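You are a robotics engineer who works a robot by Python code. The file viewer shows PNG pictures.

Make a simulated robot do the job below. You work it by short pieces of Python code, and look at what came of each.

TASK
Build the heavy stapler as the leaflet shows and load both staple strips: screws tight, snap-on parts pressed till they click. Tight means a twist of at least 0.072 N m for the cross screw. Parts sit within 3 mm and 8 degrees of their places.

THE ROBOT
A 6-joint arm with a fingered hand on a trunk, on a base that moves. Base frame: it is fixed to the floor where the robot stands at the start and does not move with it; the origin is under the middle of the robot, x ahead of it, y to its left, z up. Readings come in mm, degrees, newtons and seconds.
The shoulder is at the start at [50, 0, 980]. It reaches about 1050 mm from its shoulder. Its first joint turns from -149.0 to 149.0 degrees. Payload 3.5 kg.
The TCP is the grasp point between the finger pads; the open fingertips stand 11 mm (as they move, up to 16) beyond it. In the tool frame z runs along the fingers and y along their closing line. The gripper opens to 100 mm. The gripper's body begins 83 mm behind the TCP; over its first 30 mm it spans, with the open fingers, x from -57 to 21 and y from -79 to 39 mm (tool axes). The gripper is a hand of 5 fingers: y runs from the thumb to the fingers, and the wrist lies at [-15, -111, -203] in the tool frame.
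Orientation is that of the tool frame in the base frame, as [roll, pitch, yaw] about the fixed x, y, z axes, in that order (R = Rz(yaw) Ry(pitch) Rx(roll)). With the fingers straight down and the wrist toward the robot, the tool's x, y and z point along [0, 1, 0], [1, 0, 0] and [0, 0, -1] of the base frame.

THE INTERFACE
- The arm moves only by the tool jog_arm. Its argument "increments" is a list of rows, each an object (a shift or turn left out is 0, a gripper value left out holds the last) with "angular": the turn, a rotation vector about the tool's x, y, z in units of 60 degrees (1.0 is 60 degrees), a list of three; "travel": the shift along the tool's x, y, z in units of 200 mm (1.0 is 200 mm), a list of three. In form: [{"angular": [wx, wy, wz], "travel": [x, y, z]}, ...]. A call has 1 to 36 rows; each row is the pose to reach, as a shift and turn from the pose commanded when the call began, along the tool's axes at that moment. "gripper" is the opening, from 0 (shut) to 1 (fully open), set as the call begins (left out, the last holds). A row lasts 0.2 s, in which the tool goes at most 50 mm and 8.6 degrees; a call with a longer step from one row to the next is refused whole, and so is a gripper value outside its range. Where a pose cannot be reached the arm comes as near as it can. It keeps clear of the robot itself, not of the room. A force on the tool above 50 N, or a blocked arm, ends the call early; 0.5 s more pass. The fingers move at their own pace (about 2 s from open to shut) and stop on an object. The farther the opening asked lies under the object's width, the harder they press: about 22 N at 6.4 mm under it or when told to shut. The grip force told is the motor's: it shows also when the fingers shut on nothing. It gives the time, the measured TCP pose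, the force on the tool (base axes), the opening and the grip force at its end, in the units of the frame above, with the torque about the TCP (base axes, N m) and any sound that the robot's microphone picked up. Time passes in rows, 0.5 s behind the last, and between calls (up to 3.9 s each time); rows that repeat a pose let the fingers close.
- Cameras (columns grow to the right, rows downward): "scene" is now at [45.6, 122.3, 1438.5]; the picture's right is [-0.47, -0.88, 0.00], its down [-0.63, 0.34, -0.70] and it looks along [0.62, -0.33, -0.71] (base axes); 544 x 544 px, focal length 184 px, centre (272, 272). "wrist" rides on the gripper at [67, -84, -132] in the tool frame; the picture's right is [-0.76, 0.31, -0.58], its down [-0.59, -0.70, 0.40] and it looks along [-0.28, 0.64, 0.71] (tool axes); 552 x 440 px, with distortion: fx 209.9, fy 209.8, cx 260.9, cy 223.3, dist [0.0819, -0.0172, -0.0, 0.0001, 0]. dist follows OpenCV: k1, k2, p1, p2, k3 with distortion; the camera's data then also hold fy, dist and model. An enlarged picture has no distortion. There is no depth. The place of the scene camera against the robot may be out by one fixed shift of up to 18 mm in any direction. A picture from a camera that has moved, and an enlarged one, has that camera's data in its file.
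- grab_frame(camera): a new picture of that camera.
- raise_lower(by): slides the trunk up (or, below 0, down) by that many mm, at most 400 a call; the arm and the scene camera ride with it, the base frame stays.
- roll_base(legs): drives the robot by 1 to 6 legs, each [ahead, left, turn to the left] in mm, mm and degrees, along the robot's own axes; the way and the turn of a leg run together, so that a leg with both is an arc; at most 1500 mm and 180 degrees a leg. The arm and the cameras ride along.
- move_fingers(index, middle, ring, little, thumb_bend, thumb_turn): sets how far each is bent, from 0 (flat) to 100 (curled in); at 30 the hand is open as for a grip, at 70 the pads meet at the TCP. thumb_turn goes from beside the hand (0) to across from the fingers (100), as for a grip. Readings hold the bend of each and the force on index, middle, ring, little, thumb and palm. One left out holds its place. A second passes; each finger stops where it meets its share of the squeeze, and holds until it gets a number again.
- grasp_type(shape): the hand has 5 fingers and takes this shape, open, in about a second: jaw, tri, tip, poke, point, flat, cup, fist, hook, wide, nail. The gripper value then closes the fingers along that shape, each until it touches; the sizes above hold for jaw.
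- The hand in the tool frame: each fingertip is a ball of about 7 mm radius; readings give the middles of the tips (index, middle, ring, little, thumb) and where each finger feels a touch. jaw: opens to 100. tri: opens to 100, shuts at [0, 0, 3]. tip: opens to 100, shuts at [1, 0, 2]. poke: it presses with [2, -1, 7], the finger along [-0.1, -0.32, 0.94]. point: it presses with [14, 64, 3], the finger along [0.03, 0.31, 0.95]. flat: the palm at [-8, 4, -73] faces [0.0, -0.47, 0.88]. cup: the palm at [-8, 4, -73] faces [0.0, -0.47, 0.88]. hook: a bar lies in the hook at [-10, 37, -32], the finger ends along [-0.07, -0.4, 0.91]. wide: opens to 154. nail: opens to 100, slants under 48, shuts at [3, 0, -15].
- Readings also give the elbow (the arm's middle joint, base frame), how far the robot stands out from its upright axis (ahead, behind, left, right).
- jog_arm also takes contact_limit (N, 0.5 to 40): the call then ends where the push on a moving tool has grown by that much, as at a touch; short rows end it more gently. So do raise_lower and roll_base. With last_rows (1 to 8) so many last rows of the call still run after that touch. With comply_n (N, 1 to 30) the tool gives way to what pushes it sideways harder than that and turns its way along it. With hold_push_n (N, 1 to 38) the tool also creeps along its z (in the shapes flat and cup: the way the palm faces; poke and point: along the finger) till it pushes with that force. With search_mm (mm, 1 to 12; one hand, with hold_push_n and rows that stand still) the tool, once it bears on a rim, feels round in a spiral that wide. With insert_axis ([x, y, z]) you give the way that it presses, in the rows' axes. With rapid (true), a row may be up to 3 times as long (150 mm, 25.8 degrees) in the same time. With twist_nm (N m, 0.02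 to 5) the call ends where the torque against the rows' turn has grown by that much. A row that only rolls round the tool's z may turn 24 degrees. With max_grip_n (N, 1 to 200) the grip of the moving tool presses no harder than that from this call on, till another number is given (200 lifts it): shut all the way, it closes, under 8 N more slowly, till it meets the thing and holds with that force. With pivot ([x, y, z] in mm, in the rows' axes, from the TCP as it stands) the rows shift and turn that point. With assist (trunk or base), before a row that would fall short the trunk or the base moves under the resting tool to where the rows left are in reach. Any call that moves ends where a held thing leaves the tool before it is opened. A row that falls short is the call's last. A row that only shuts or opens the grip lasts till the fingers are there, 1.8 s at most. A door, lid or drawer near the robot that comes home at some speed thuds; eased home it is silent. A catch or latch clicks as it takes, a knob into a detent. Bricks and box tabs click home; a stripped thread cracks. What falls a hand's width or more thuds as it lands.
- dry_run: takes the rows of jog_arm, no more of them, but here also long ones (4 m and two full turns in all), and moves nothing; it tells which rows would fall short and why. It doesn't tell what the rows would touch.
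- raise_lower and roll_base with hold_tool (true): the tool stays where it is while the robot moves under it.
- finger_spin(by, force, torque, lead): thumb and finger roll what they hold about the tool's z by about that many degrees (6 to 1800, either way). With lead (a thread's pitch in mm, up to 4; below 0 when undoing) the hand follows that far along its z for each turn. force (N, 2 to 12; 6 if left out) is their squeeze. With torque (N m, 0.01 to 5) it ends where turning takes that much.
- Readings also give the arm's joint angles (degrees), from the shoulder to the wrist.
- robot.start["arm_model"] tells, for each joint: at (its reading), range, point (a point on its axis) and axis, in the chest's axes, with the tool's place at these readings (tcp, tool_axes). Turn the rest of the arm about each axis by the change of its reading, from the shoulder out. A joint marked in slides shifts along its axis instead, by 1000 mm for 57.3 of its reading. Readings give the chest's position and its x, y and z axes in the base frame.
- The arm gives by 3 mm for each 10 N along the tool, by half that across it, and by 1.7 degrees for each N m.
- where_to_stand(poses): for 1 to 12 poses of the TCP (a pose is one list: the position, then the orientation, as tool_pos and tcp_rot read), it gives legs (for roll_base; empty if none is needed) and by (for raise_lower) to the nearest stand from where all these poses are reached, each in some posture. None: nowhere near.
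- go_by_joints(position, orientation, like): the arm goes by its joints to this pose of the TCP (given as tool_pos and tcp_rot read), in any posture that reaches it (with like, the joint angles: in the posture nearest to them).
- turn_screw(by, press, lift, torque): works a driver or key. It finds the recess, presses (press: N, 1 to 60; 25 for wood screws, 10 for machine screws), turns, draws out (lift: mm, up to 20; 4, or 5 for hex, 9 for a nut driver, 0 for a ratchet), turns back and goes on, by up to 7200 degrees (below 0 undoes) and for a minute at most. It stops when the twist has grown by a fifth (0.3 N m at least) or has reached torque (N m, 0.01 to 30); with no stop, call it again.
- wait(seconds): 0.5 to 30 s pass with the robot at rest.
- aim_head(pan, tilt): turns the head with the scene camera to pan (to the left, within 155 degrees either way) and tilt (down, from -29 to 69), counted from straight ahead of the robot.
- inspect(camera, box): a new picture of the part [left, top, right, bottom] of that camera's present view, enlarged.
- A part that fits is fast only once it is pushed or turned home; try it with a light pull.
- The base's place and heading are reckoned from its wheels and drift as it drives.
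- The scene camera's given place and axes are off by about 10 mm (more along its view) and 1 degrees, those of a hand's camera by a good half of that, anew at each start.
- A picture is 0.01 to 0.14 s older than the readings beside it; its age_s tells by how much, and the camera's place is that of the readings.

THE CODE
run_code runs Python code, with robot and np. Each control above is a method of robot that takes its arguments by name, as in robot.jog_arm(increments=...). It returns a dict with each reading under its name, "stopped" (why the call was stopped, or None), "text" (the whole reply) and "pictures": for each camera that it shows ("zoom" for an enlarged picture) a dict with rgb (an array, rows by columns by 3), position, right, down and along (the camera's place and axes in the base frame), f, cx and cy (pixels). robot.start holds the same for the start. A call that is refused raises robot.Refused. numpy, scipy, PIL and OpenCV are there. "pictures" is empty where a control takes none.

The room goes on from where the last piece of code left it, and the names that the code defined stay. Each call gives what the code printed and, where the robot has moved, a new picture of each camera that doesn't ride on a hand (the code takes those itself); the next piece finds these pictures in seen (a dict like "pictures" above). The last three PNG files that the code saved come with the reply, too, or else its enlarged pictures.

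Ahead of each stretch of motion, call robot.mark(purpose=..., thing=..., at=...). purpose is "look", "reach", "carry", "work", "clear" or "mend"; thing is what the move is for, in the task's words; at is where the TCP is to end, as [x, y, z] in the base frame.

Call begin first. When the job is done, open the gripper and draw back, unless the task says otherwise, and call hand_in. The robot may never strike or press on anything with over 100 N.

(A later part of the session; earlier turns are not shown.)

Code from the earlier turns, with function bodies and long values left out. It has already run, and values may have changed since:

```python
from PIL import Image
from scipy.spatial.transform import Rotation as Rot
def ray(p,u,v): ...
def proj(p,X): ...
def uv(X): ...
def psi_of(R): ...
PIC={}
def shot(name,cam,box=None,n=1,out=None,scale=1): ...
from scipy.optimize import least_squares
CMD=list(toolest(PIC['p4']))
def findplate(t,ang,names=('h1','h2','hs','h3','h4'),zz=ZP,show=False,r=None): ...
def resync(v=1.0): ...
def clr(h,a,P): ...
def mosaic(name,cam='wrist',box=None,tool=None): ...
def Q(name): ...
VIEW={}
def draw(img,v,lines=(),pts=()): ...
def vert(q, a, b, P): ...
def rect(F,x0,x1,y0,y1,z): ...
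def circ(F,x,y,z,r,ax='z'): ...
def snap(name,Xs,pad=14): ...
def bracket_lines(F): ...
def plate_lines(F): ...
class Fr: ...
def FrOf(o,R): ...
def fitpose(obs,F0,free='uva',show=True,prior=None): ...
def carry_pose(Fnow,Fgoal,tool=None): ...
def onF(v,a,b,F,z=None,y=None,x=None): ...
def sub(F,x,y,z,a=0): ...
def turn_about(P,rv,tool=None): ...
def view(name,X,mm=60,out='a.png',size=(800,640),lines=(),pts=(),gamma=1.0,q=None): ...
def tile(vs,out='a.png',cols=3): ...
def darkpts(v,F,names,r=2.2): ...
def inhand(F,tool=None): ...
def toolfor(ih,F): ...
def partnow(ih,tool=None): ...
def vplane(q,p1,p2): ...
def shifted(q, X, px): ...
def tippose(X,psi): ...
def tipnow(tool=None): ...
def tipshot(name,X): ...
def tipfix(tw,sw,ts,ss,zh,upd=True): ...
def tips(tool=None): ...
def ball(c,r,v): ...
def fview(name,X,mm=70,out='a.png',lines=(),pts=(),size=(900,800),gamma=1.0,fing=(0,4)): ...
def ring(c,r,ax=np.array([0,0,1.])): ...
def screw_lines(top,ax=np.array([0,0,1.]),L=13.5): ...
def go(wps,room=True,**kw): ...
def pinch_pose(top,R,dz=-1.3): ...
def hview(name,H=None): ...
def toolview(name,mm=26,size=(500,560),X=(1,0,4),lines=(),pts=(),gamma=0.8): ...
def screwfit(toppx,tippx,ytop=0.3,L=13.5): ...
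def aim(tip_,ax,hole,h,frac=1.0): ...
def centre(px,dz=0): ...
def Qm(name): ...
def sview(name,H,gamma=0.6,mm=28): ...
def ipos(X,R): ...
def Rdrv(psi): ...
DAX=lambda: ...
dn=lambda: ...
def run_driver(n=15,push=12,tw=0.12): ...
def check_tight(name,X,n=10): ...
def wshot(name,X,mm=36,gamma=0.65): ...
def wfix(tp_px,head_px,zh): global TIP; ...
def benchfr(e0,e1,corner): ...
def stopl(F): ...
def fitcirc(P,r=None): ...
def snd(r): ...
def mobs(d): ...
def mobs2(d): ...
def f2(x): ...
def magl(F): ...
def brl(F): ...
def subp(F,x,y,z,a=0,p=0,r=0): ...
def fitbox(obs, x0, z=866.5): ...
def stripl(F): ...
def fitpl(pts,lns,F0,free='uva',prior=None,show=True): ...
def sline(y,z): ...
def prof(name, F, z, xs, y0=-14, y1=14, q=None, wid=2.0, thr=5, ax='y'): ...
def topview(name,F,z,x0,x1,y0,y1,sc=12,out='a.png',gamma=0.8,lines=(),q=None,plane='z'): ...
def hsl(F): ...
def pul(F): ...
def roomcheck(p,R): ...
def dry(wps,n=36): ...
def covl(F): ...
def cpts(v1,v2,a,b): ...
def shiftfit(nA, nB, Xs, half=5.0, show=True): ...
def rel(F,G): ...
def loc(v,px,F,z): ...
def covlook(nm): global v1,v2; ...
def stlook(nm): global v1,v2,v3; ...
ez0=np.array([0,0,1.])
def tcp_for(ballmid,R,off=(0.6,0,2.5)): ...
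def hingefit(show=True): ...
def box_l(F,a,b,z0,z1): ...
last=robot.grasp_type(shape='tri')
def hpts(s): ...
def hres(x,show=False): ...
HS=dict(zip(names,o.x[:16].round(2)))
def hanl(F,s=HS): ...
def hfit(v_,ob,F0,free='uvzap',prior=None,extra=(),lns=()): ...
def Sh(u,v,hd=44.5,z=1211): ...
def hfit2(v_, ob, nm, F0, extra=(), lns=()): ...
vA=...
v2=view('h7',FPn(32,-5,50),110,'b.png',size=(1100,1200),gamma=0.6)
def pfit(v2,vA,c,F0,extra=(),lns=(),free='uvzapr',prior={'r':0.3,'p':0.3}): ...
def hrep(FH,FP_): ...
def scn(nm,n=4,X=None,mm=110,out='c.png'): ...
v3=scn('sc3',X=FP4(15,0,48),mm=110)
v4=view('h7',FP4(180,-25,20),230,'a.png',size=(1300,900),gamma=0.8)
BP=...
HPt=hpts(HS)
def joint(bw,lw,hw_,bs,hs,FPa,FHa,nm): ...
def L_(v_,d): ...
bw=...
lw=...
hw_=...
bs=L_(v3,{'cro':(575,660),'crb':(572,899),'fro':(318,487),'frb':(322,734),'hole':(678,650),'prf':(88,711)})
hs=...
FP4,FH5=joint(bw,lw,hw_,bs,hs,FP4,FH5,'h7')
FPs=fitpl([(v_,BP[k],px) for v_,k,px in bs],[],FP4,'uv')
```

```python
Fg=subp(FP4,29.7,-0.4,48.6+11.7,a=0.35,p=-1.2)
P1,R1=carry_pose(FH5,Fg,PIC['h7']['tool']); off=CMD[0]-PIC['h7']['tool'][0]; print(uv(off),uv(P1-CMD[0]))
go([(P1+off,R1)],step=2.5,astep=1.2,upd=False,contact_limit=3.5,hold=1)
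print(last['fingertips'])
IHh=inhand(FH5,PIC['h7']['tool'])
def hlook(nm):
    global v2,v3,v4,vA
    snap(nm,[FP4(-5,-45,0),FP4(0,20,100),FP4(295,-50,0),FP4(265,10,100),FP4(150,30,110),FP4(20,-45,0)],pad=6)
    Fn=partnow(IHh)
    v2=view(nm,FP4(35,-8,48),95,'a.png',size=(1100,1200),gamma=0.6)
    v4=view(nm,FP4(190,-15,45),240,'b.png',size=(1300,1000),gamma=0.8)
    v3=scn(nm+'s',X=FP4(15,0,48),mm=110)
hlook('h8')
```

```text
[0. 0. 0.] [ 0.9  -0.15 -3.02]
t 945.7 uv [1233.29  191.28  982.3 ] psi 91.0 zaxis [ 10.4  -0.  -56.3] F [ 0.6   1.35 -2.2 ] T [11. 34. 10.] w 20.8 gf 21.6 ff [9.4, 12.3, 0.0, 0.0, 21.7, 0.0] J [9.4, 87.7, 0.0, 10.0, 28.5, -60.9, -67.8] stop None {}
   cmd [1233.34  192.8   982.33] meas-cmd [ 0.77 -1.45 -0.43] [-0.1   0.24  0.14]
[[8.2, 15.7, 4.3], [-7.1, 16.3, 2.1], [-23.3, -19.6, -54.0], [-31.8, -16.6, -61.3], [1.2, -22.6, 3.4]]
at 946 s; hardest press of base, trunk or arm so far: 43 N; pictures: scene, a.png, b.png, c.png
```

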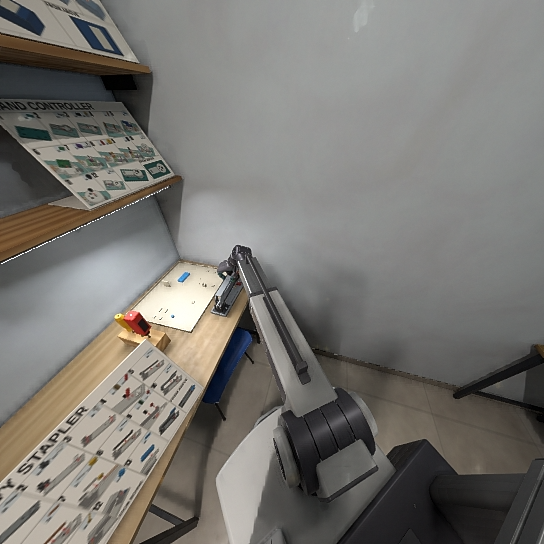

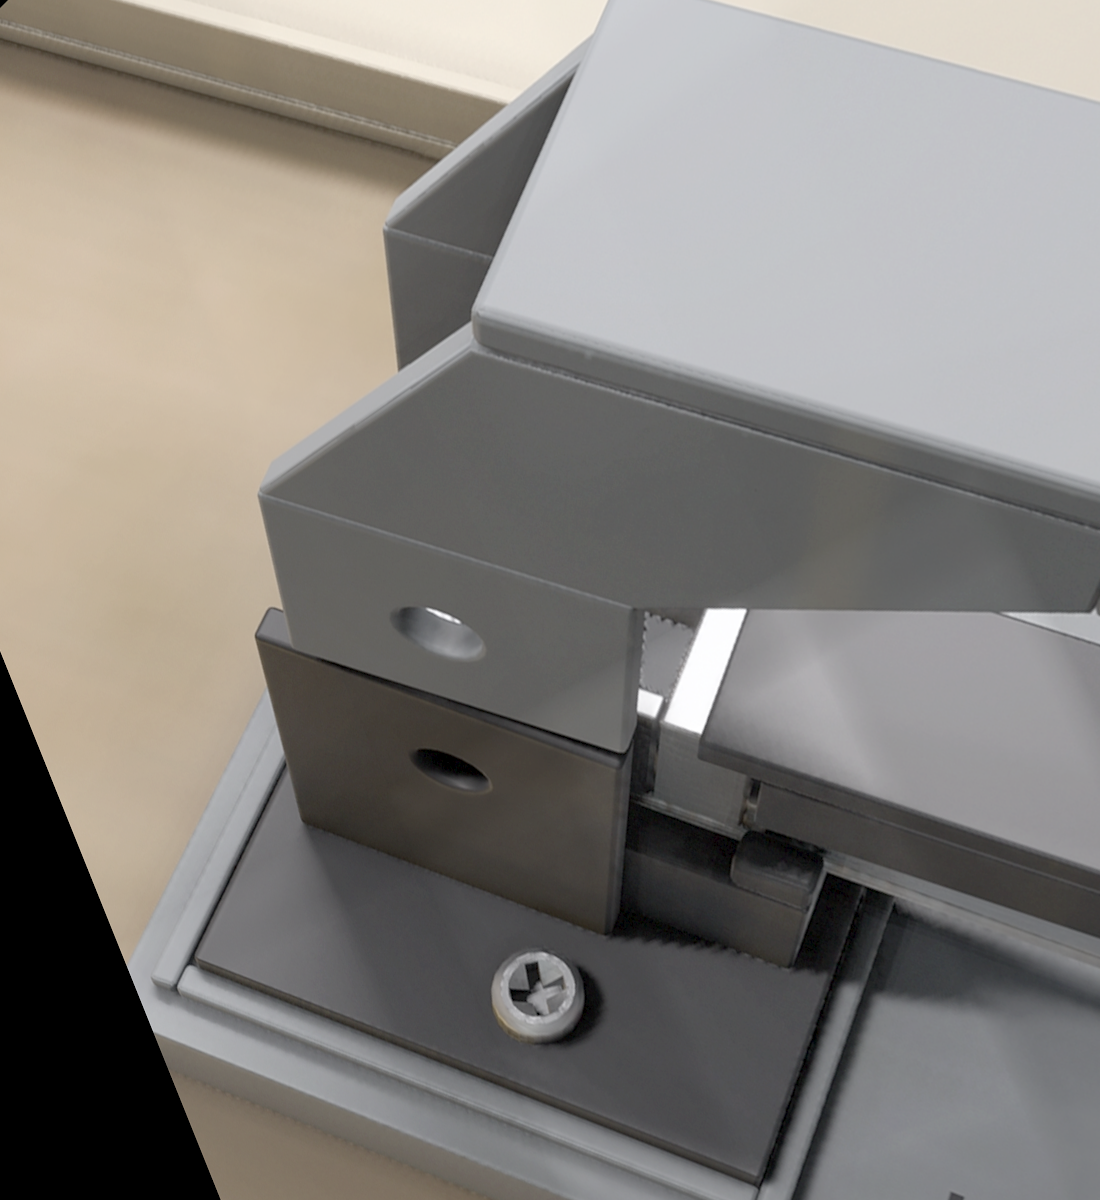

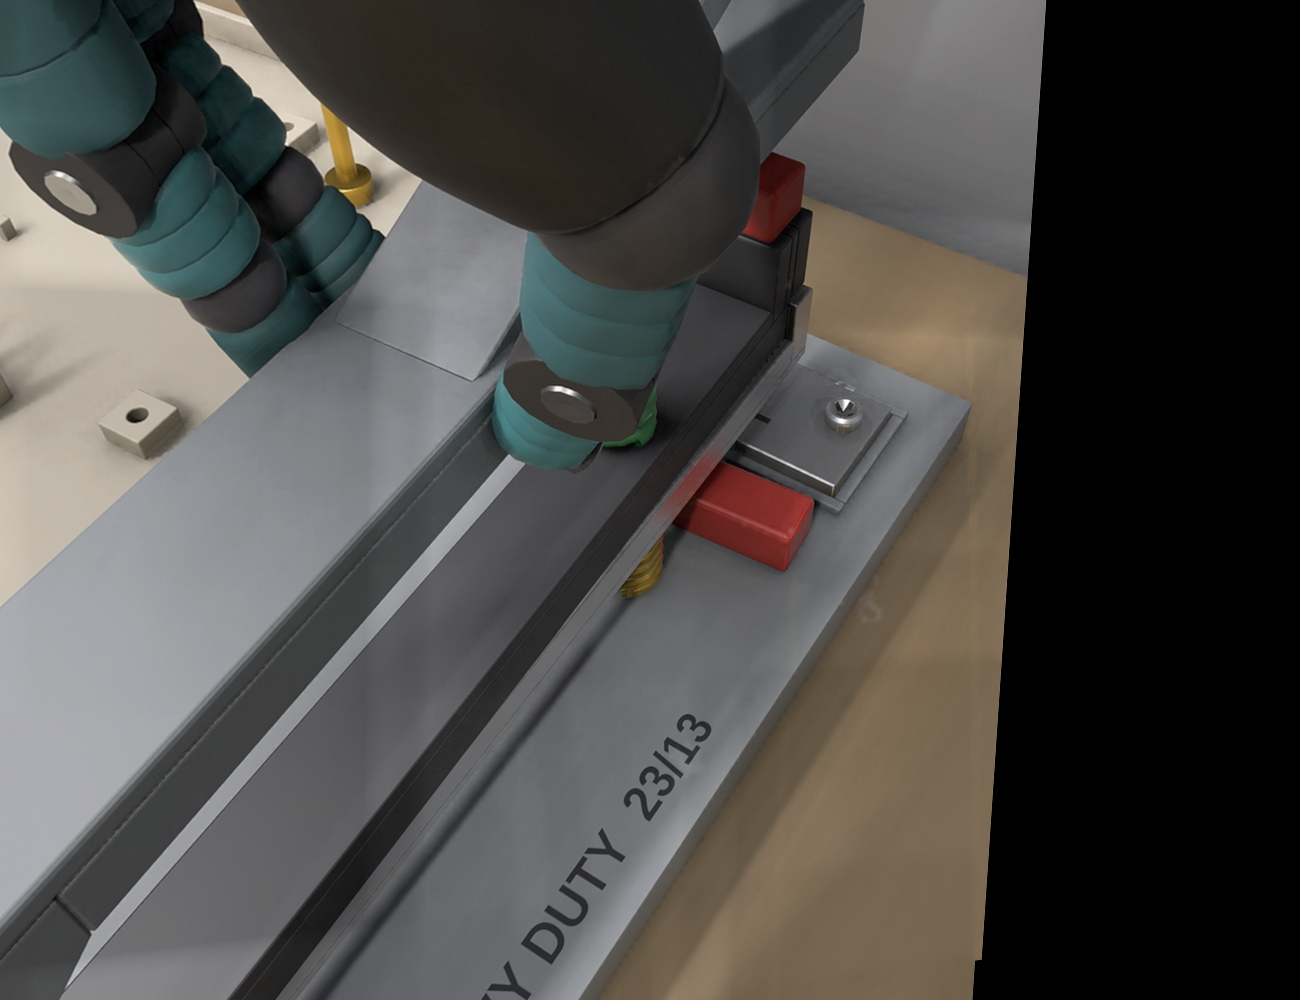

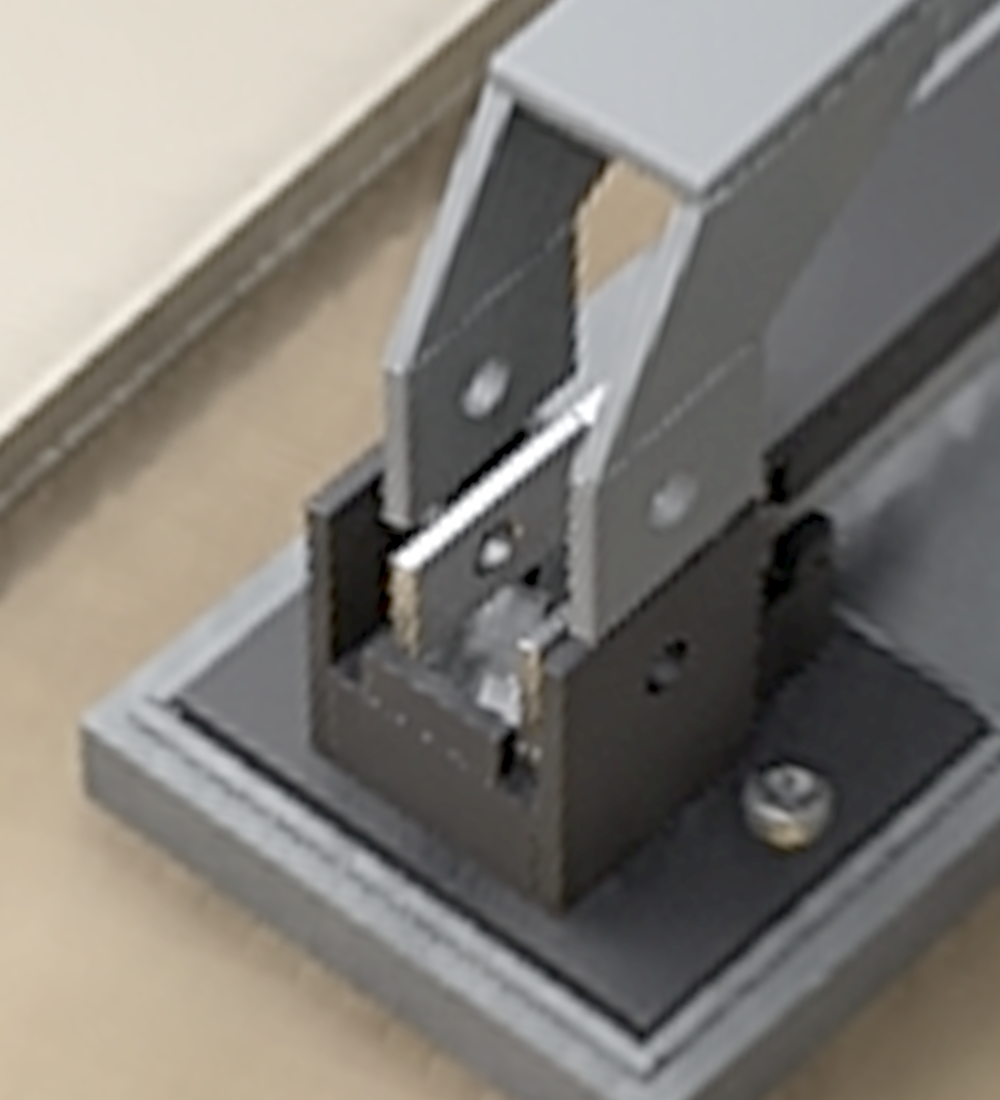

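```python
bw=L_(v2,{'cfo':(620,769),'cro':(254,637),'cri':(269,606),'hole':(451,771),'cfb':(609,935),'crb':(302,821)})+[(v4,'pc',(971,404))]
lw=[(v4,(0,-43.6,0),(288,-43.6,0),(577,999)),(v2,(0,-43.6,0),(288,-43.6,0),(154,1029)),(v2,(0,-43.6,0),(0,43.6,0),(267,690))]
hw_=L_(v2,{'erb':(294,649),'efb':(622,752),'hole':(438,633),'ert':(258,494),'eft':(632,608),'trn':(472,315),'fsb':(1092,611),'fert':(383,229)})+[(v4,'rfn',(474,379)),(v4,'rff',(336,322)),(v4,'cfb',(859,49))]
bs=L_(v3,{'cro':(564,675),'crb':(562,912),'fro':(307,504),'frb':(313,747),'hole':(667,665),'prf':(80,727)})
hs=L_(v3,{'erb':(594,645),'ferb':(409,525),'hole':(673,501),'fhole':(487,388),'ert':(598,484),'trn':(702,190),'trf':(492,63),'ferto':(384,366)})
FP5,FH6=joint(bw,lw,hw_,bs,hs,FP4,partnow(IHh),'h8')
print(partnow(IHh))
```

```text
Fr(1078.85,195.54,876.65,-2.86,p=-0.14,r=-0.06) Fr(1107.74,189.42,937.64,-0.98,p=-1.30,r=-0.55)
[0.1 0.3 0.3 0.2 0.2 0.3 0.1 0.2 0.4 0.1 0.2 0.2 0.6 0.3 0.1 0.3 0.3 0.2
 0.3 0.6 0.  0.2 0.2 0.7 0.1 0.3 0.2 0.3 0.5 0.1 0.2 0.4] [ 0.2  0.3 -0.8] grip [127.9   0.9  38.2]
  handle x 0 [29.31 -4.74 60.91]
  handle x 127 [156.22  -0.57  63.49]
  handle x 170 [199.18   0.84  64.36]
  handle x 222 [251.15   2.54  65.42]
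  ear bottoms [ 16.43 -19.66  49.06] [ 46.01 -18.69  49.66]
Fr(1107.89,194.95,937.04,-2.32,p=-1.32,r=-0.18)
at 946 s; hardest press of base, trunk or arm so far: 43 N; pictures: none, as the robot has not moved
```

```python
IHh=inhand(FH6,PIC['h8']['tool'])
Fg=subp(FP5,29.7,-0.4,47.8+11.7,a=0.35,p=-1.2)
P1,R1=carry_pose(FH6,Fg,PIC['h8']['tool']); off=CMD[0]-PIC['h8']['tool'][0]; print(uv(off),uv(P1-CMD[0]))
go([(P1+off+0.8*ez0,R1),(P1+off-4.0*ez0,R1)],step=1.5,astep=0.8,blend=0.5,upd=False,contact_limit=3.5,hold=1)
print(last['fingertips'])
hlook('h9')
```

```text
[-0.77  1.45  0.43] [ 1.34 -0.86 -1.73]
t 947.5 uv [1233.93  193.55  977.  ] psi 89.6 zaxis [ 10.3   0.2 -56.4] F [-0.45 -0.73 -2.1 ] T [ 5. 42. 80.] w 19.8 gf 21.9 ff [9.5, 11.6, 0.0, 0.1, 21.4, 0.0] J [9.4, 87.2, 0.0, 10.0, 28.5, -59.6, -66.7] stop None {}
   cmd [1233.91  193.39  977.03] meas-cmd [ 0.13 -0.67  0.72] [0.08 0.19 0.06]
[[9.6, 15.6, 4.1], [-8.2, 16.2, 2.6], [-23.3, -19.6, -54.0], [-31.8, -16.6, -61.3], [-1.6, -23.5, 3.5]]
at 948 s; hardest press of base, trunk or arm so far: 43 N; pictures: scene, a.png, b.png, c.png
```

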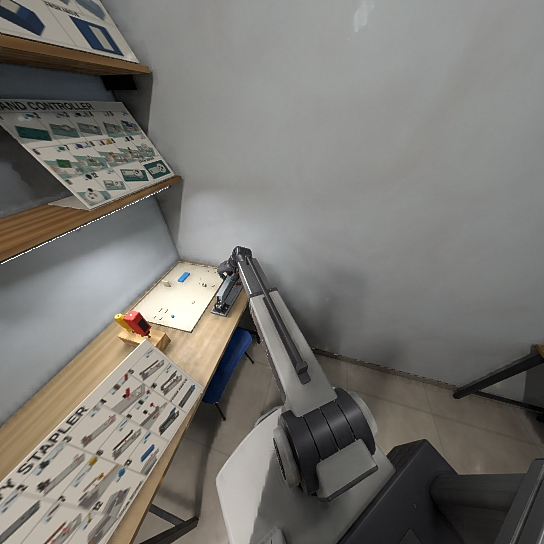

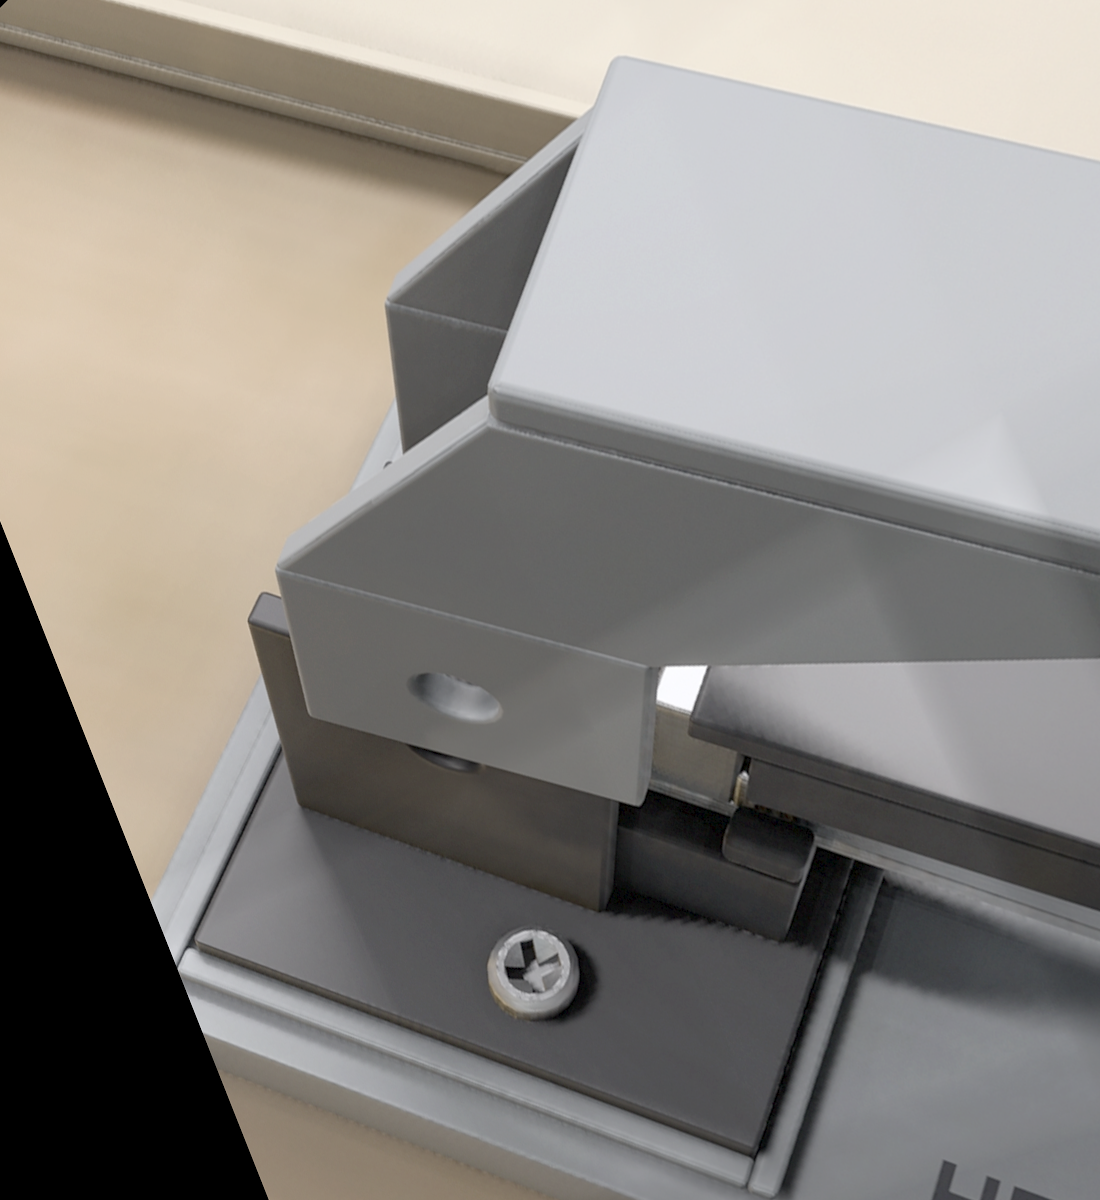

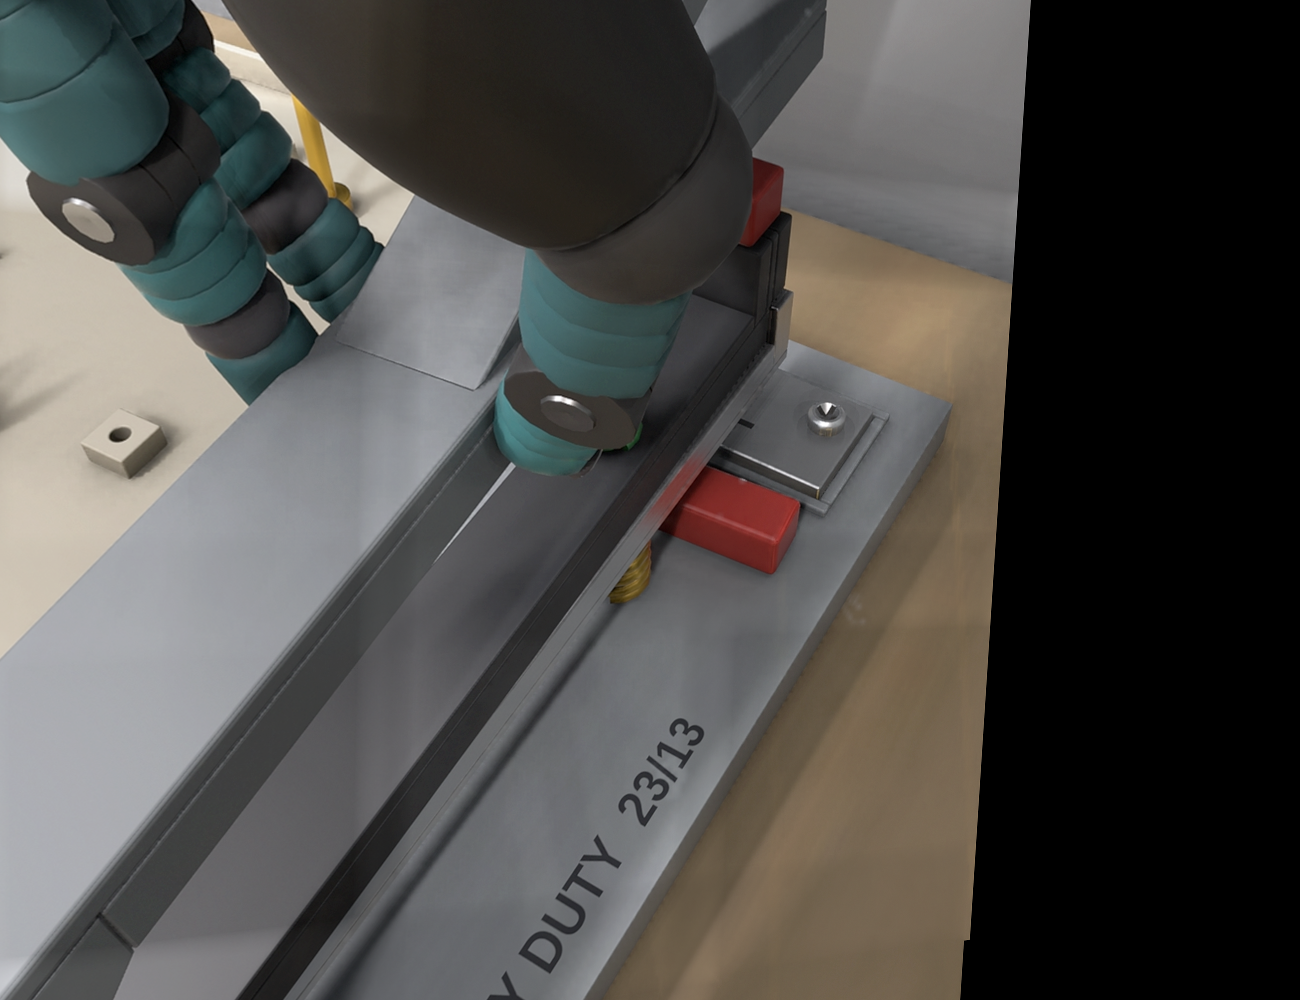

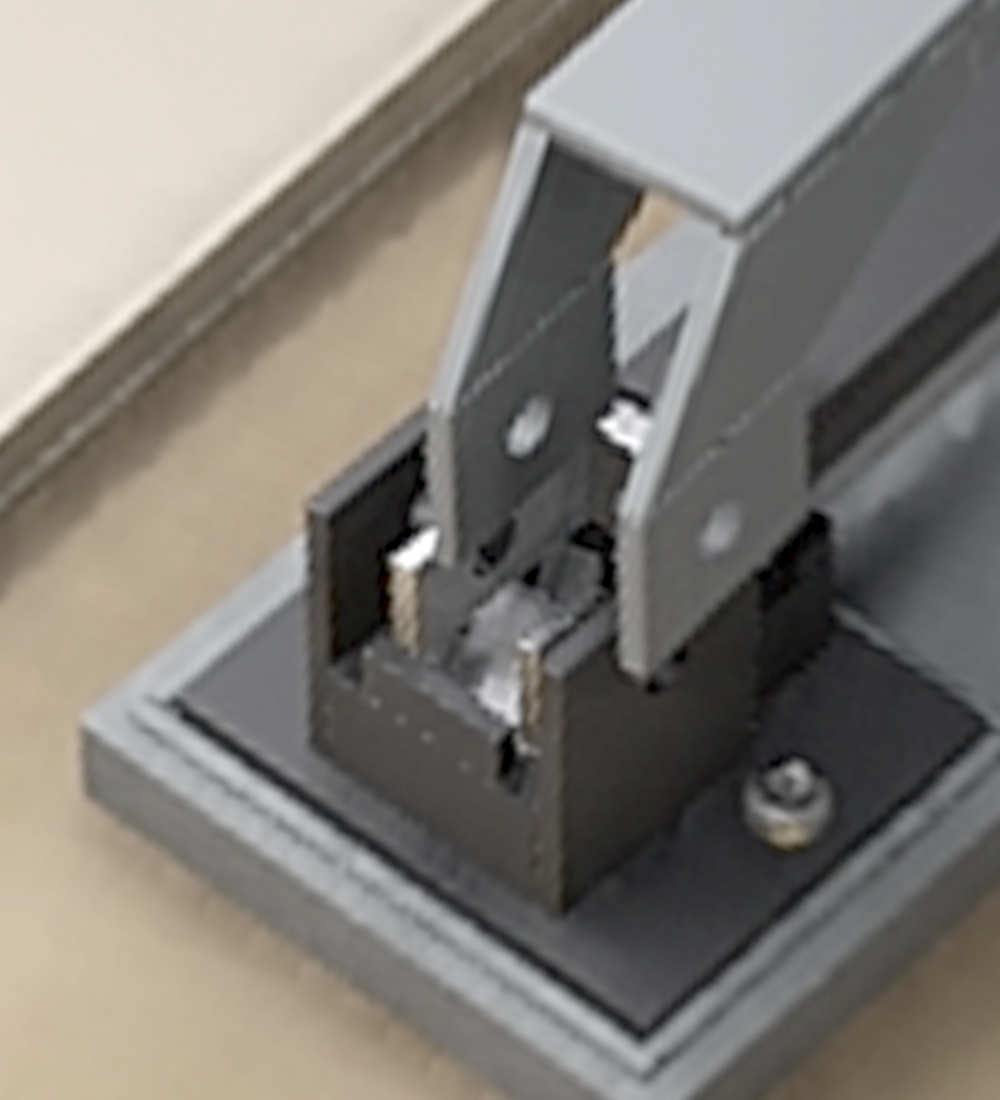

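```python
bw=L_(v2,{'cro':(247,622),'cri':(262,591),'cfb':(600,911),'crb':(299,805)})+[(v4,'pc',(952,405))]
lw=[(v4,(0,-43.6,0),(288,-43.6,0),(583,999)),(v2,(0,-43.6,0),(288,-43.6,0),(204,1033)),(v2,(0,-43.6,0),(0,43.6,0),(262,679))]
hw_=L_(v2,{'erb':(309,717),'efb':(637,806),'hole':(455,697),'ert':(275,570),'eft':(648,666),'trn':(488,392),'trf':(617,55),'fert':(385,301)})+[(v4,'rfn',(475,389)),(v4,'rff',(335,341)),(v4,'cfb',(823,55)),(v4,'fsb',(135,950))]
bs=L_(v3,{'cro':(564,675),'crb':(562,912),'fro':(307,504),'frb':(313,747),'prf':(80,727)})
hs=L_(v3,{'erb':(645,681),'ferb':(458,566),'hole':(721,531),'fhole':(528,426),'ert':(645,516),'trn':(738,219),'trf':(524,101)})
FP6,FH7=joint(bw,lw,hw_,bs,hs,FP5,partnow(IHh),'h9')
print(partnow(IHh)); print('far ear bottom',FP6.inv(FH7(-13.6,14.4,-11.7)).round(2),FP6.inv(FH7(16,14.4,-11.7)).round(2))
```

```text
Fr(1077.48,197.32,875.75,-2.94,p=-0.30,r=-0.26) Fr(1109.10,187.26,931.43,0.58,p=-1.92,r=-1.74)
[0.3 0.2 0.5 0.2 0.1 0.3 0.4 0.1 0.2 0.1 0.5 0.4 0.3 0.1 0.4 0.3 0.1 0.4
 0.6 0.1 0.2 0.7 0.3 0.2 0.1 0.5 0.5 0.  0.1] [ 0.1  0.2 -0.9] grip [126.7   0.9  38.3]
  handle x 0 [32.39 -8.69 55.47]
  handle x 127 [159.1   -0.93  59.09]
  handle x 170 [202.     1.7   60.32]
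  handle x 222 [253.88   4.88  61.8 ]
  ear bottoms [ 20.04 -24.16  43.76] [ 49.57 -22.36  44.6 ]
Fr(1107.58,195.18,932.66,-2.51,p=-1.34,r=-0.07)
far ear bottom [18.3   4.57 43.03] [47.83  6.38 43.87]
at 948 s; hardest press of base, trunk or arm so far: 43 N; pictures: none, as the robot has not moved
```

```python
IHh=inhand(FH7,PIC['h9']['tool']); off=CMD[0]-PIC['h9']['tool'][0]; print(uv(off))
Eh=np.array([1.2,14.4,-11.7]); Gh=np.array([127.,0,38.5])
def hpose(E,a,p,r,over=0,FP_=None):
    FP_=FP_ or FP6
    R=FP_.R@Rot.from_euler('xyz',[r,p,a],degrees=True).as_matrix(); o_=FP_(*E)-R@Eh; g=o_+R@Gh
    Rz=Rot.from_rotvec(FP_.R[:,2]*np.radians(over)).as_matrix(); F=FrOf(g+Rz@(o_-g),Rz@R); P_,R_=toolfor(IHh,F); return P_+off,R_
T0=hpose((31.5,5.5,44.6),3.5,-1.5,-4)
T1=hpose((30.8,6.0,44.7),3.3,-1.2,-9.5)
T2=hpose((30.8,15.4,44.7),0.3,-1.2,-9.5,over=-2.3)
T3=hpose((30.8,15.7,43.8),0.3,-1.2,0,over=-2.3)
for T in (T0,T1,T2,T3): print(uv(T[0]-CMD[0]))
robot.mark(purpose='mend',thing='handle',at=T3[0].tolist())
go([T0,T1,T2,T3],step=3.0,astep=2.0,blend=0.8,upd=False,contact_limit=4.5,hold=1)
print(last['fingertips'])
hlook('h10')
```

```text
[0. 0. 0.]
[-1.47  2.48  1.21]
[-1.91  7.78  1.06]
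[-1.49 10.7   1.05]
[-1.87  2.06 -0.86]
t 950.5 uv [1230.54  194.34  976.8 ] psi 84.3 zaxis [ 10.3   0.5 -56.4] F [ 0.34 -2.39 -2.  ] T [-75.  31. 250.] w 19.3 gf 22.1 ff [8.2, 12.1, 0.0, 0.0, 22.6, 0.0] J [8.7, 86.9, 0.0, 9.4, 26.9, -56.1, -61.0] stop None {}
   cmd [1232.04  195.45  976.17] meas-cmd [-1.08 -1.32  0.49] [-0.21 -0.05  0.27]
[[9.4, 13.4, 4.1], [-8.8, 16.8, 3.3], [-23.3, -19.6, -54.0], [-31.8, -16.6, -61.3], [-2.2, -23.3, 3.0]]
at 951 s; hardest press of base, trunk or arm so far: 43 N; pictures: scene, a.png, b.png, c.png
```

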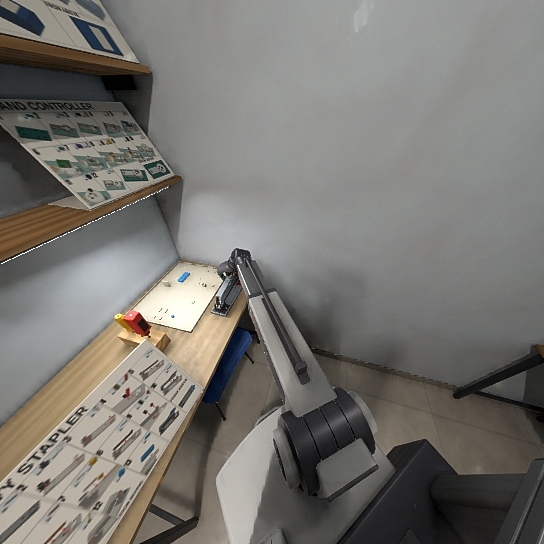

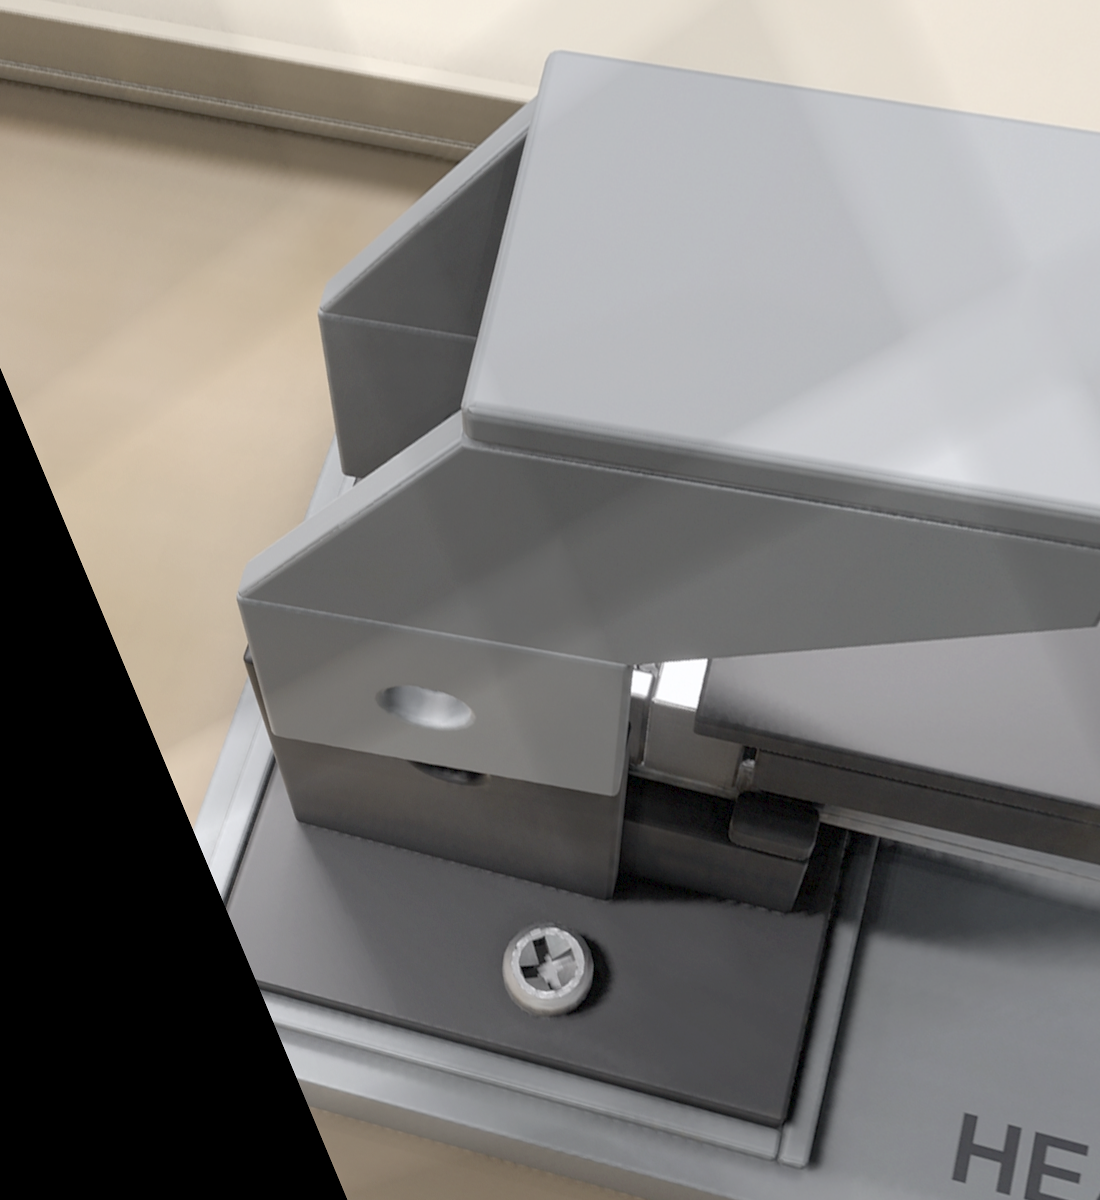

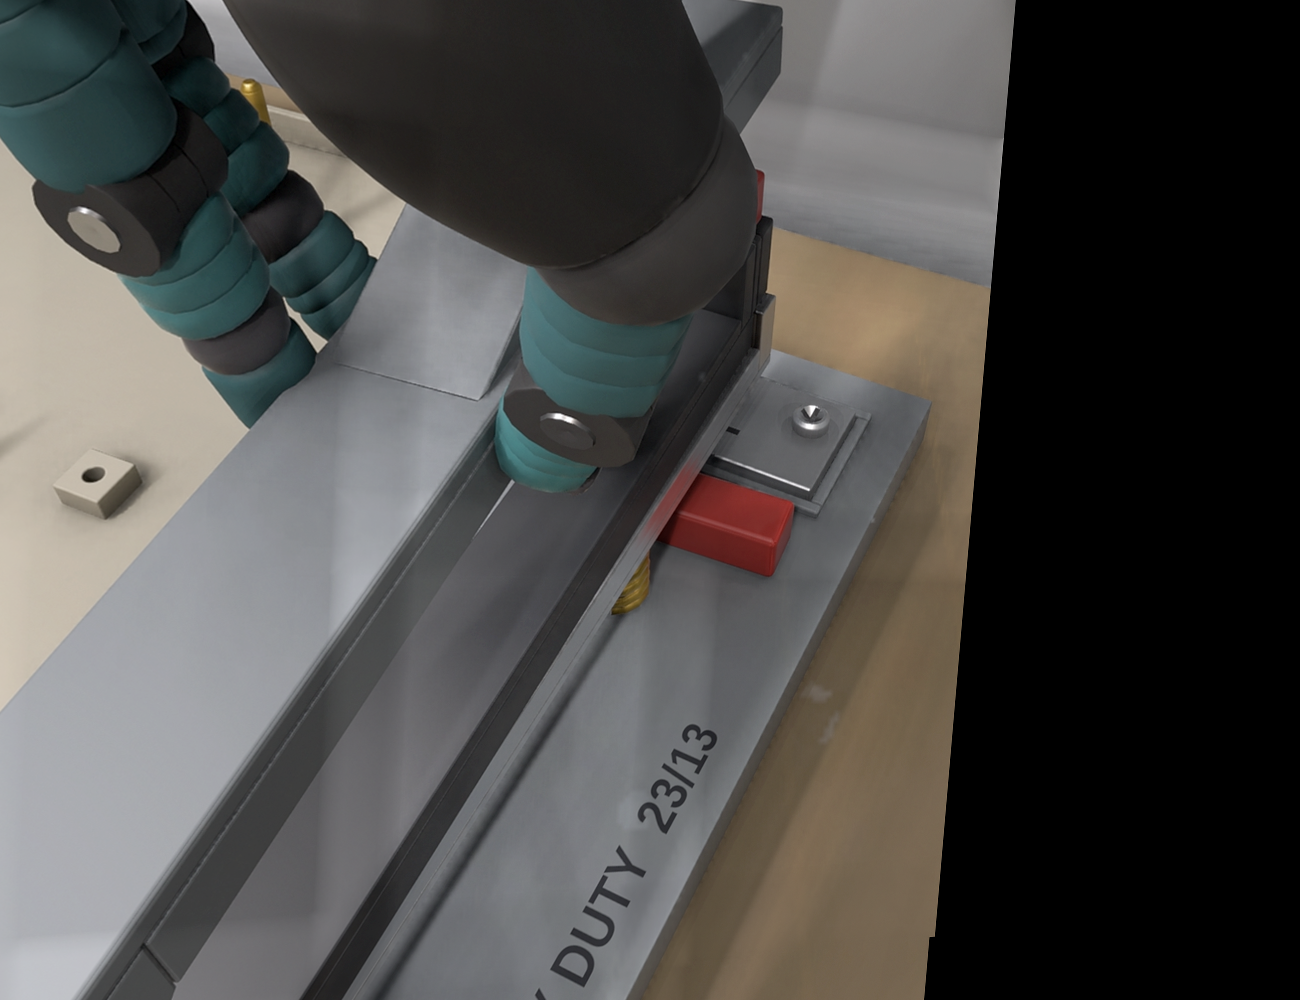

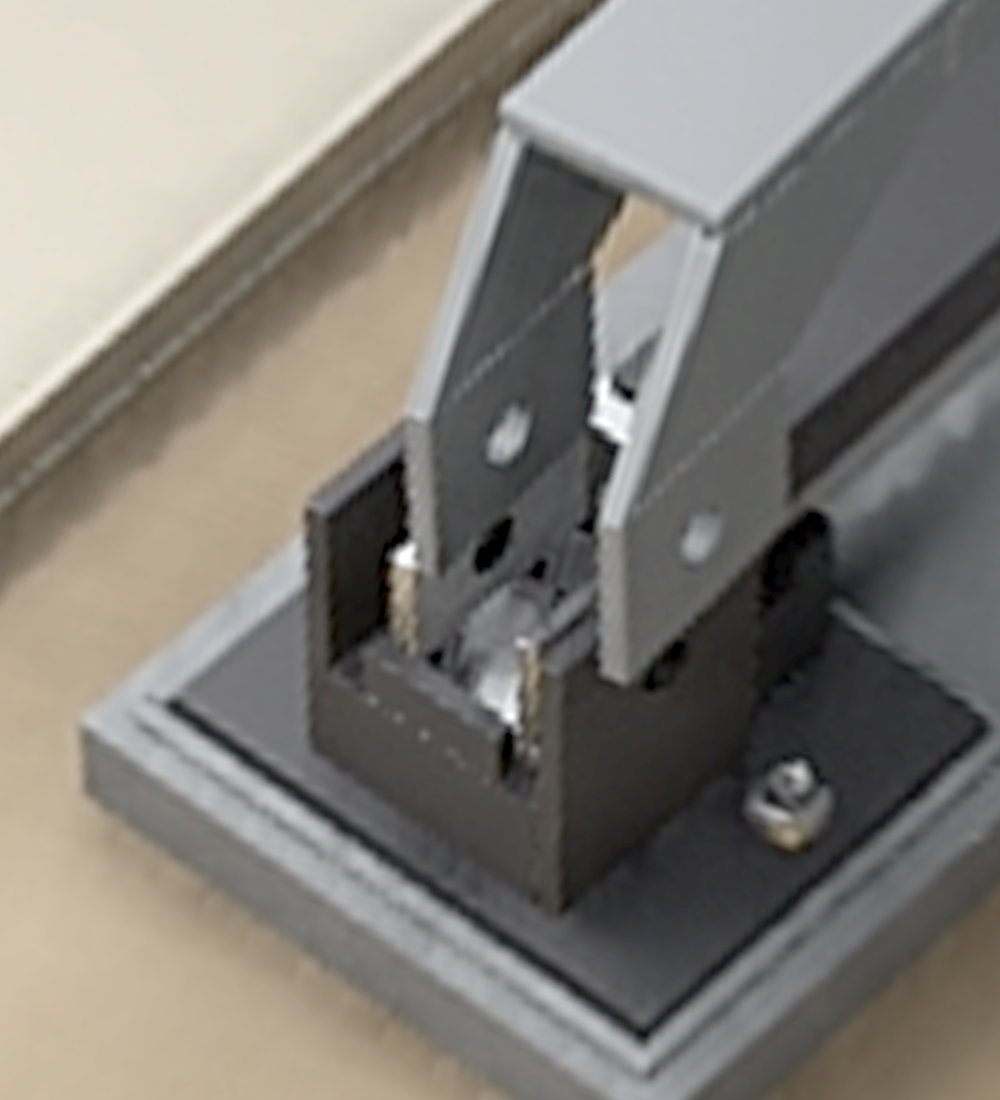

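```python
bw=L_(v2,{'cro':(243,658),'cfb':(610,899),'crb':(297,820)})+[(v4,'pc',(933,402))]
lw=[(v4,(0,-43.6,0),(288,-43.6,0),(627,999)),(v2,(0,-43.6,0),(288,-43.6,0),(293,1078)),(v2,(0,-43.6,0),(0,43.6,0),(195,832)),(v2,(0,-43.6,0),(0,43.6,0),(334,439))]
hw_=L_(v2,{'erb':(273,734),'efb':(615,796),'hole':(426,707),'ert':(237,598),'eft':(626,666),'trn':(461,411),'trf':(550,50),'fert':(318,312),'ferb':(343,474)})+[(v4,'rfn',(479,399)),(v4,'rff',(330,363)),(v4,'cfb',(781,72)),(v4,'fsb',(178,984))]
bs=L_(v3,{'cro':(564,675),'crb':(562,912),'fro':(307,504),'frb':(313,747),'prf':(80,727)})
hs=L_(v3,{'erb':(628,686),'ferb':(438,577),'hole':(703,537),'fhole':(510,433),'ert':(625,525),'trn':(715,224),'trf':(499,106)})
FP7,FH8=joint(bw,lw,hw_,bs,hs,FP6,partnow(IHh),'h10')
print(partnow(IHh)); print('far ear bottom',FP7.inv(FH8(-13.6,14.4,-11.7)).round(2),FP7.inv(FH8(16,14.4,-11.7)).round(2))
print('near ear inner bottom',FP7.inv(FH8(-13.6,-11.5,-11.7)).round(2),FP7.inv(FH8(16,-11.5,-11.7)).round(2))
tl=PIC['h10']['tool']; print('in hand',Rot.from_matrix(inhand(FH8,tl)[1]@IHh[1].T).as_rotvec(degrees=True).round(2))
Image.fromarray(np.hstack([VIEW['c']['img'][300:950,250:900],view('h9s',FP4(15,0,48),110,None,size=(1000,1100),gamma=0.6)['img'][300:950,250:900]])).save('c.png')
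```

```text
Fr(1077.41,196.15,875.71,-2.98,p=-0.15,r=-0.35) Fr(1105.53,186.18,933.09,1.14,p=-0.83,r=-2.37)
[0.4 0.4 0.3 0.1 0.2 0.2 0.2 0.3 0.2 0.4 0.2 0.2 0.5 0.2 0.6 0.3 0.1 0.4
 0.6 0.  0.2 0.7 0.1 0.2 0.1 0.1 0.3 0.3 0.1] [-0.  -0.1 -0.7 -0.4] grip [126.4   1.1  38.6]
  handle x 0 [28.75 -8.85 57.25]
  handle x 127 [155.42   0.26  58.81]
  handle x 170 [198.3    3.34  59.34]
  handle x 222 [250.16   7.07  59.98]
  ear bottoms [ 16.39 -24.57  45.89] [ 45.91 -22.45  46.26]
Fr(1107.00,202.43,931.35,-4.93,p=-1.51,r=-0.25)
far ear bottom [14.34  4.13 44.88] [43.86  6.26 45.25]
near ear inner bottom [ 16.18 -21.68  45.79] [ 45.7  -19.56  46.15]
in hand [ 0.92  0.77 -5.99]
at 951 s; hardest press of base, trunk or arm so far: 43 N; pictures: c.png
```

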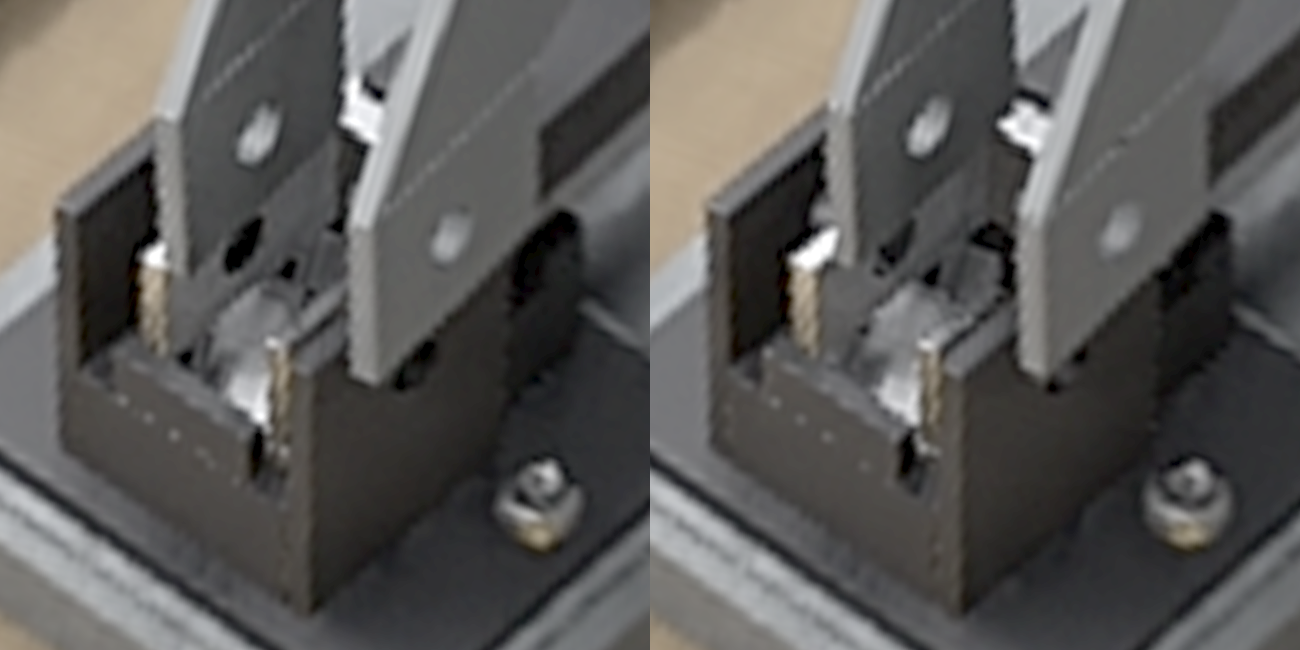

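```python
tl=PIC['h10']['tool']; corr=FP7.R@np.array([0.2,1.0,-1.9])
Ftrue=FrOf(FH8(0,0,0)+corr,FH8.R)
g=Ftrue(*Gh); Rz=Rot.from_rotvec(FP7.R@np.radians([1.0,0,-6.0])).as_matrix()
Fun=FrOf(g+Rz@(Ftrue(0,0,0)-g),Rz@Ftrue.R); IHh=inhand(Fun,tl); off=CMD[0]-tl[0]; print(uv(off),Fun)
Enow=FP7.inv(Ftrue(*Eh)); print(Enow)
A0=hpose((Enow[0],Enow[1]-1.5,Enow[2]),4.6,-0.7,-1,FP_=FP7)
A1=hpose((30.6,Enow[1]-1.5,44.6),4.6,-0.7,-10.5,FP_=FP7)
for T in (A0,A1): print(uv(T[0]-CMD[0]),psi_of(T[1]))
go([A0],step=2.0,astep=2.0,upd=False,contact_limit=4.5)
go([A1],step=2.0,astep=1.5,upd=False,contact_limit=4.5,hold=1)
print(last['fingertips'])
hlook('h11')
```

```text
[ 1.08  1.32 -0.49] Fr(1106.15,201.09,931.04,-4.87,p=-0.89,r=-1.35)
[29.3   6.2  43.16]
[-0.28 -1.47 -0.23] 90.81921350565891
[0.74 7.81 2.17] 90.67378708171879
t 952.0 uv [1231.01  192.42  978.  ] psi 91.2 zaxis [ 10.2   1.6 -56.4] F [-0.21 -1.68 -1.8 ] T [-78.   3. 160.] w 21.1 gf 21.9 ff [9.5, 10.9, 0.0, 0.0, 21.9, 0.0] J [9.7, 87.0, 0.0, 9.9, 30.4, -60.0, -68.9] stop None {}
   cmd [1231.76  193.98  975.94] meas-cmd [-0.51 -0.95  1.36] [-0.17 -0.16  0.32]
t 954.0 uv [1232.01  203.84  978.2 ] psi 90.7 zaxis [ 10.3  -7.8 -55.8] F [ 0.01 -0.5  -2.  ] T [ 12. -16.  60.] w 21.0 gf 21.9 ff [10.1, 10.9, 0.0, 0.0, 20.9, 0.0] J [6.7, 88.6, 0.0, 11.3, 19.6, -64.8, -61.8] stop None {}
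   cmd [1232.78  203.26  978.33] meas-cmd [-0.19 -0.   -0.62] [-0.13  0.    0.11]
[[8.8, 16.6, 4.5], [-10.3, 14.2, 2.5], [-23.3, -19.6, -54.0], [-31.8, -16.6, -61.3], [2.5, -23.0, 2.1]]
at 954 s; hardest press of base, trunk or arm so far: 43 N; pictures: scene, a.png, b.png, c.png
```

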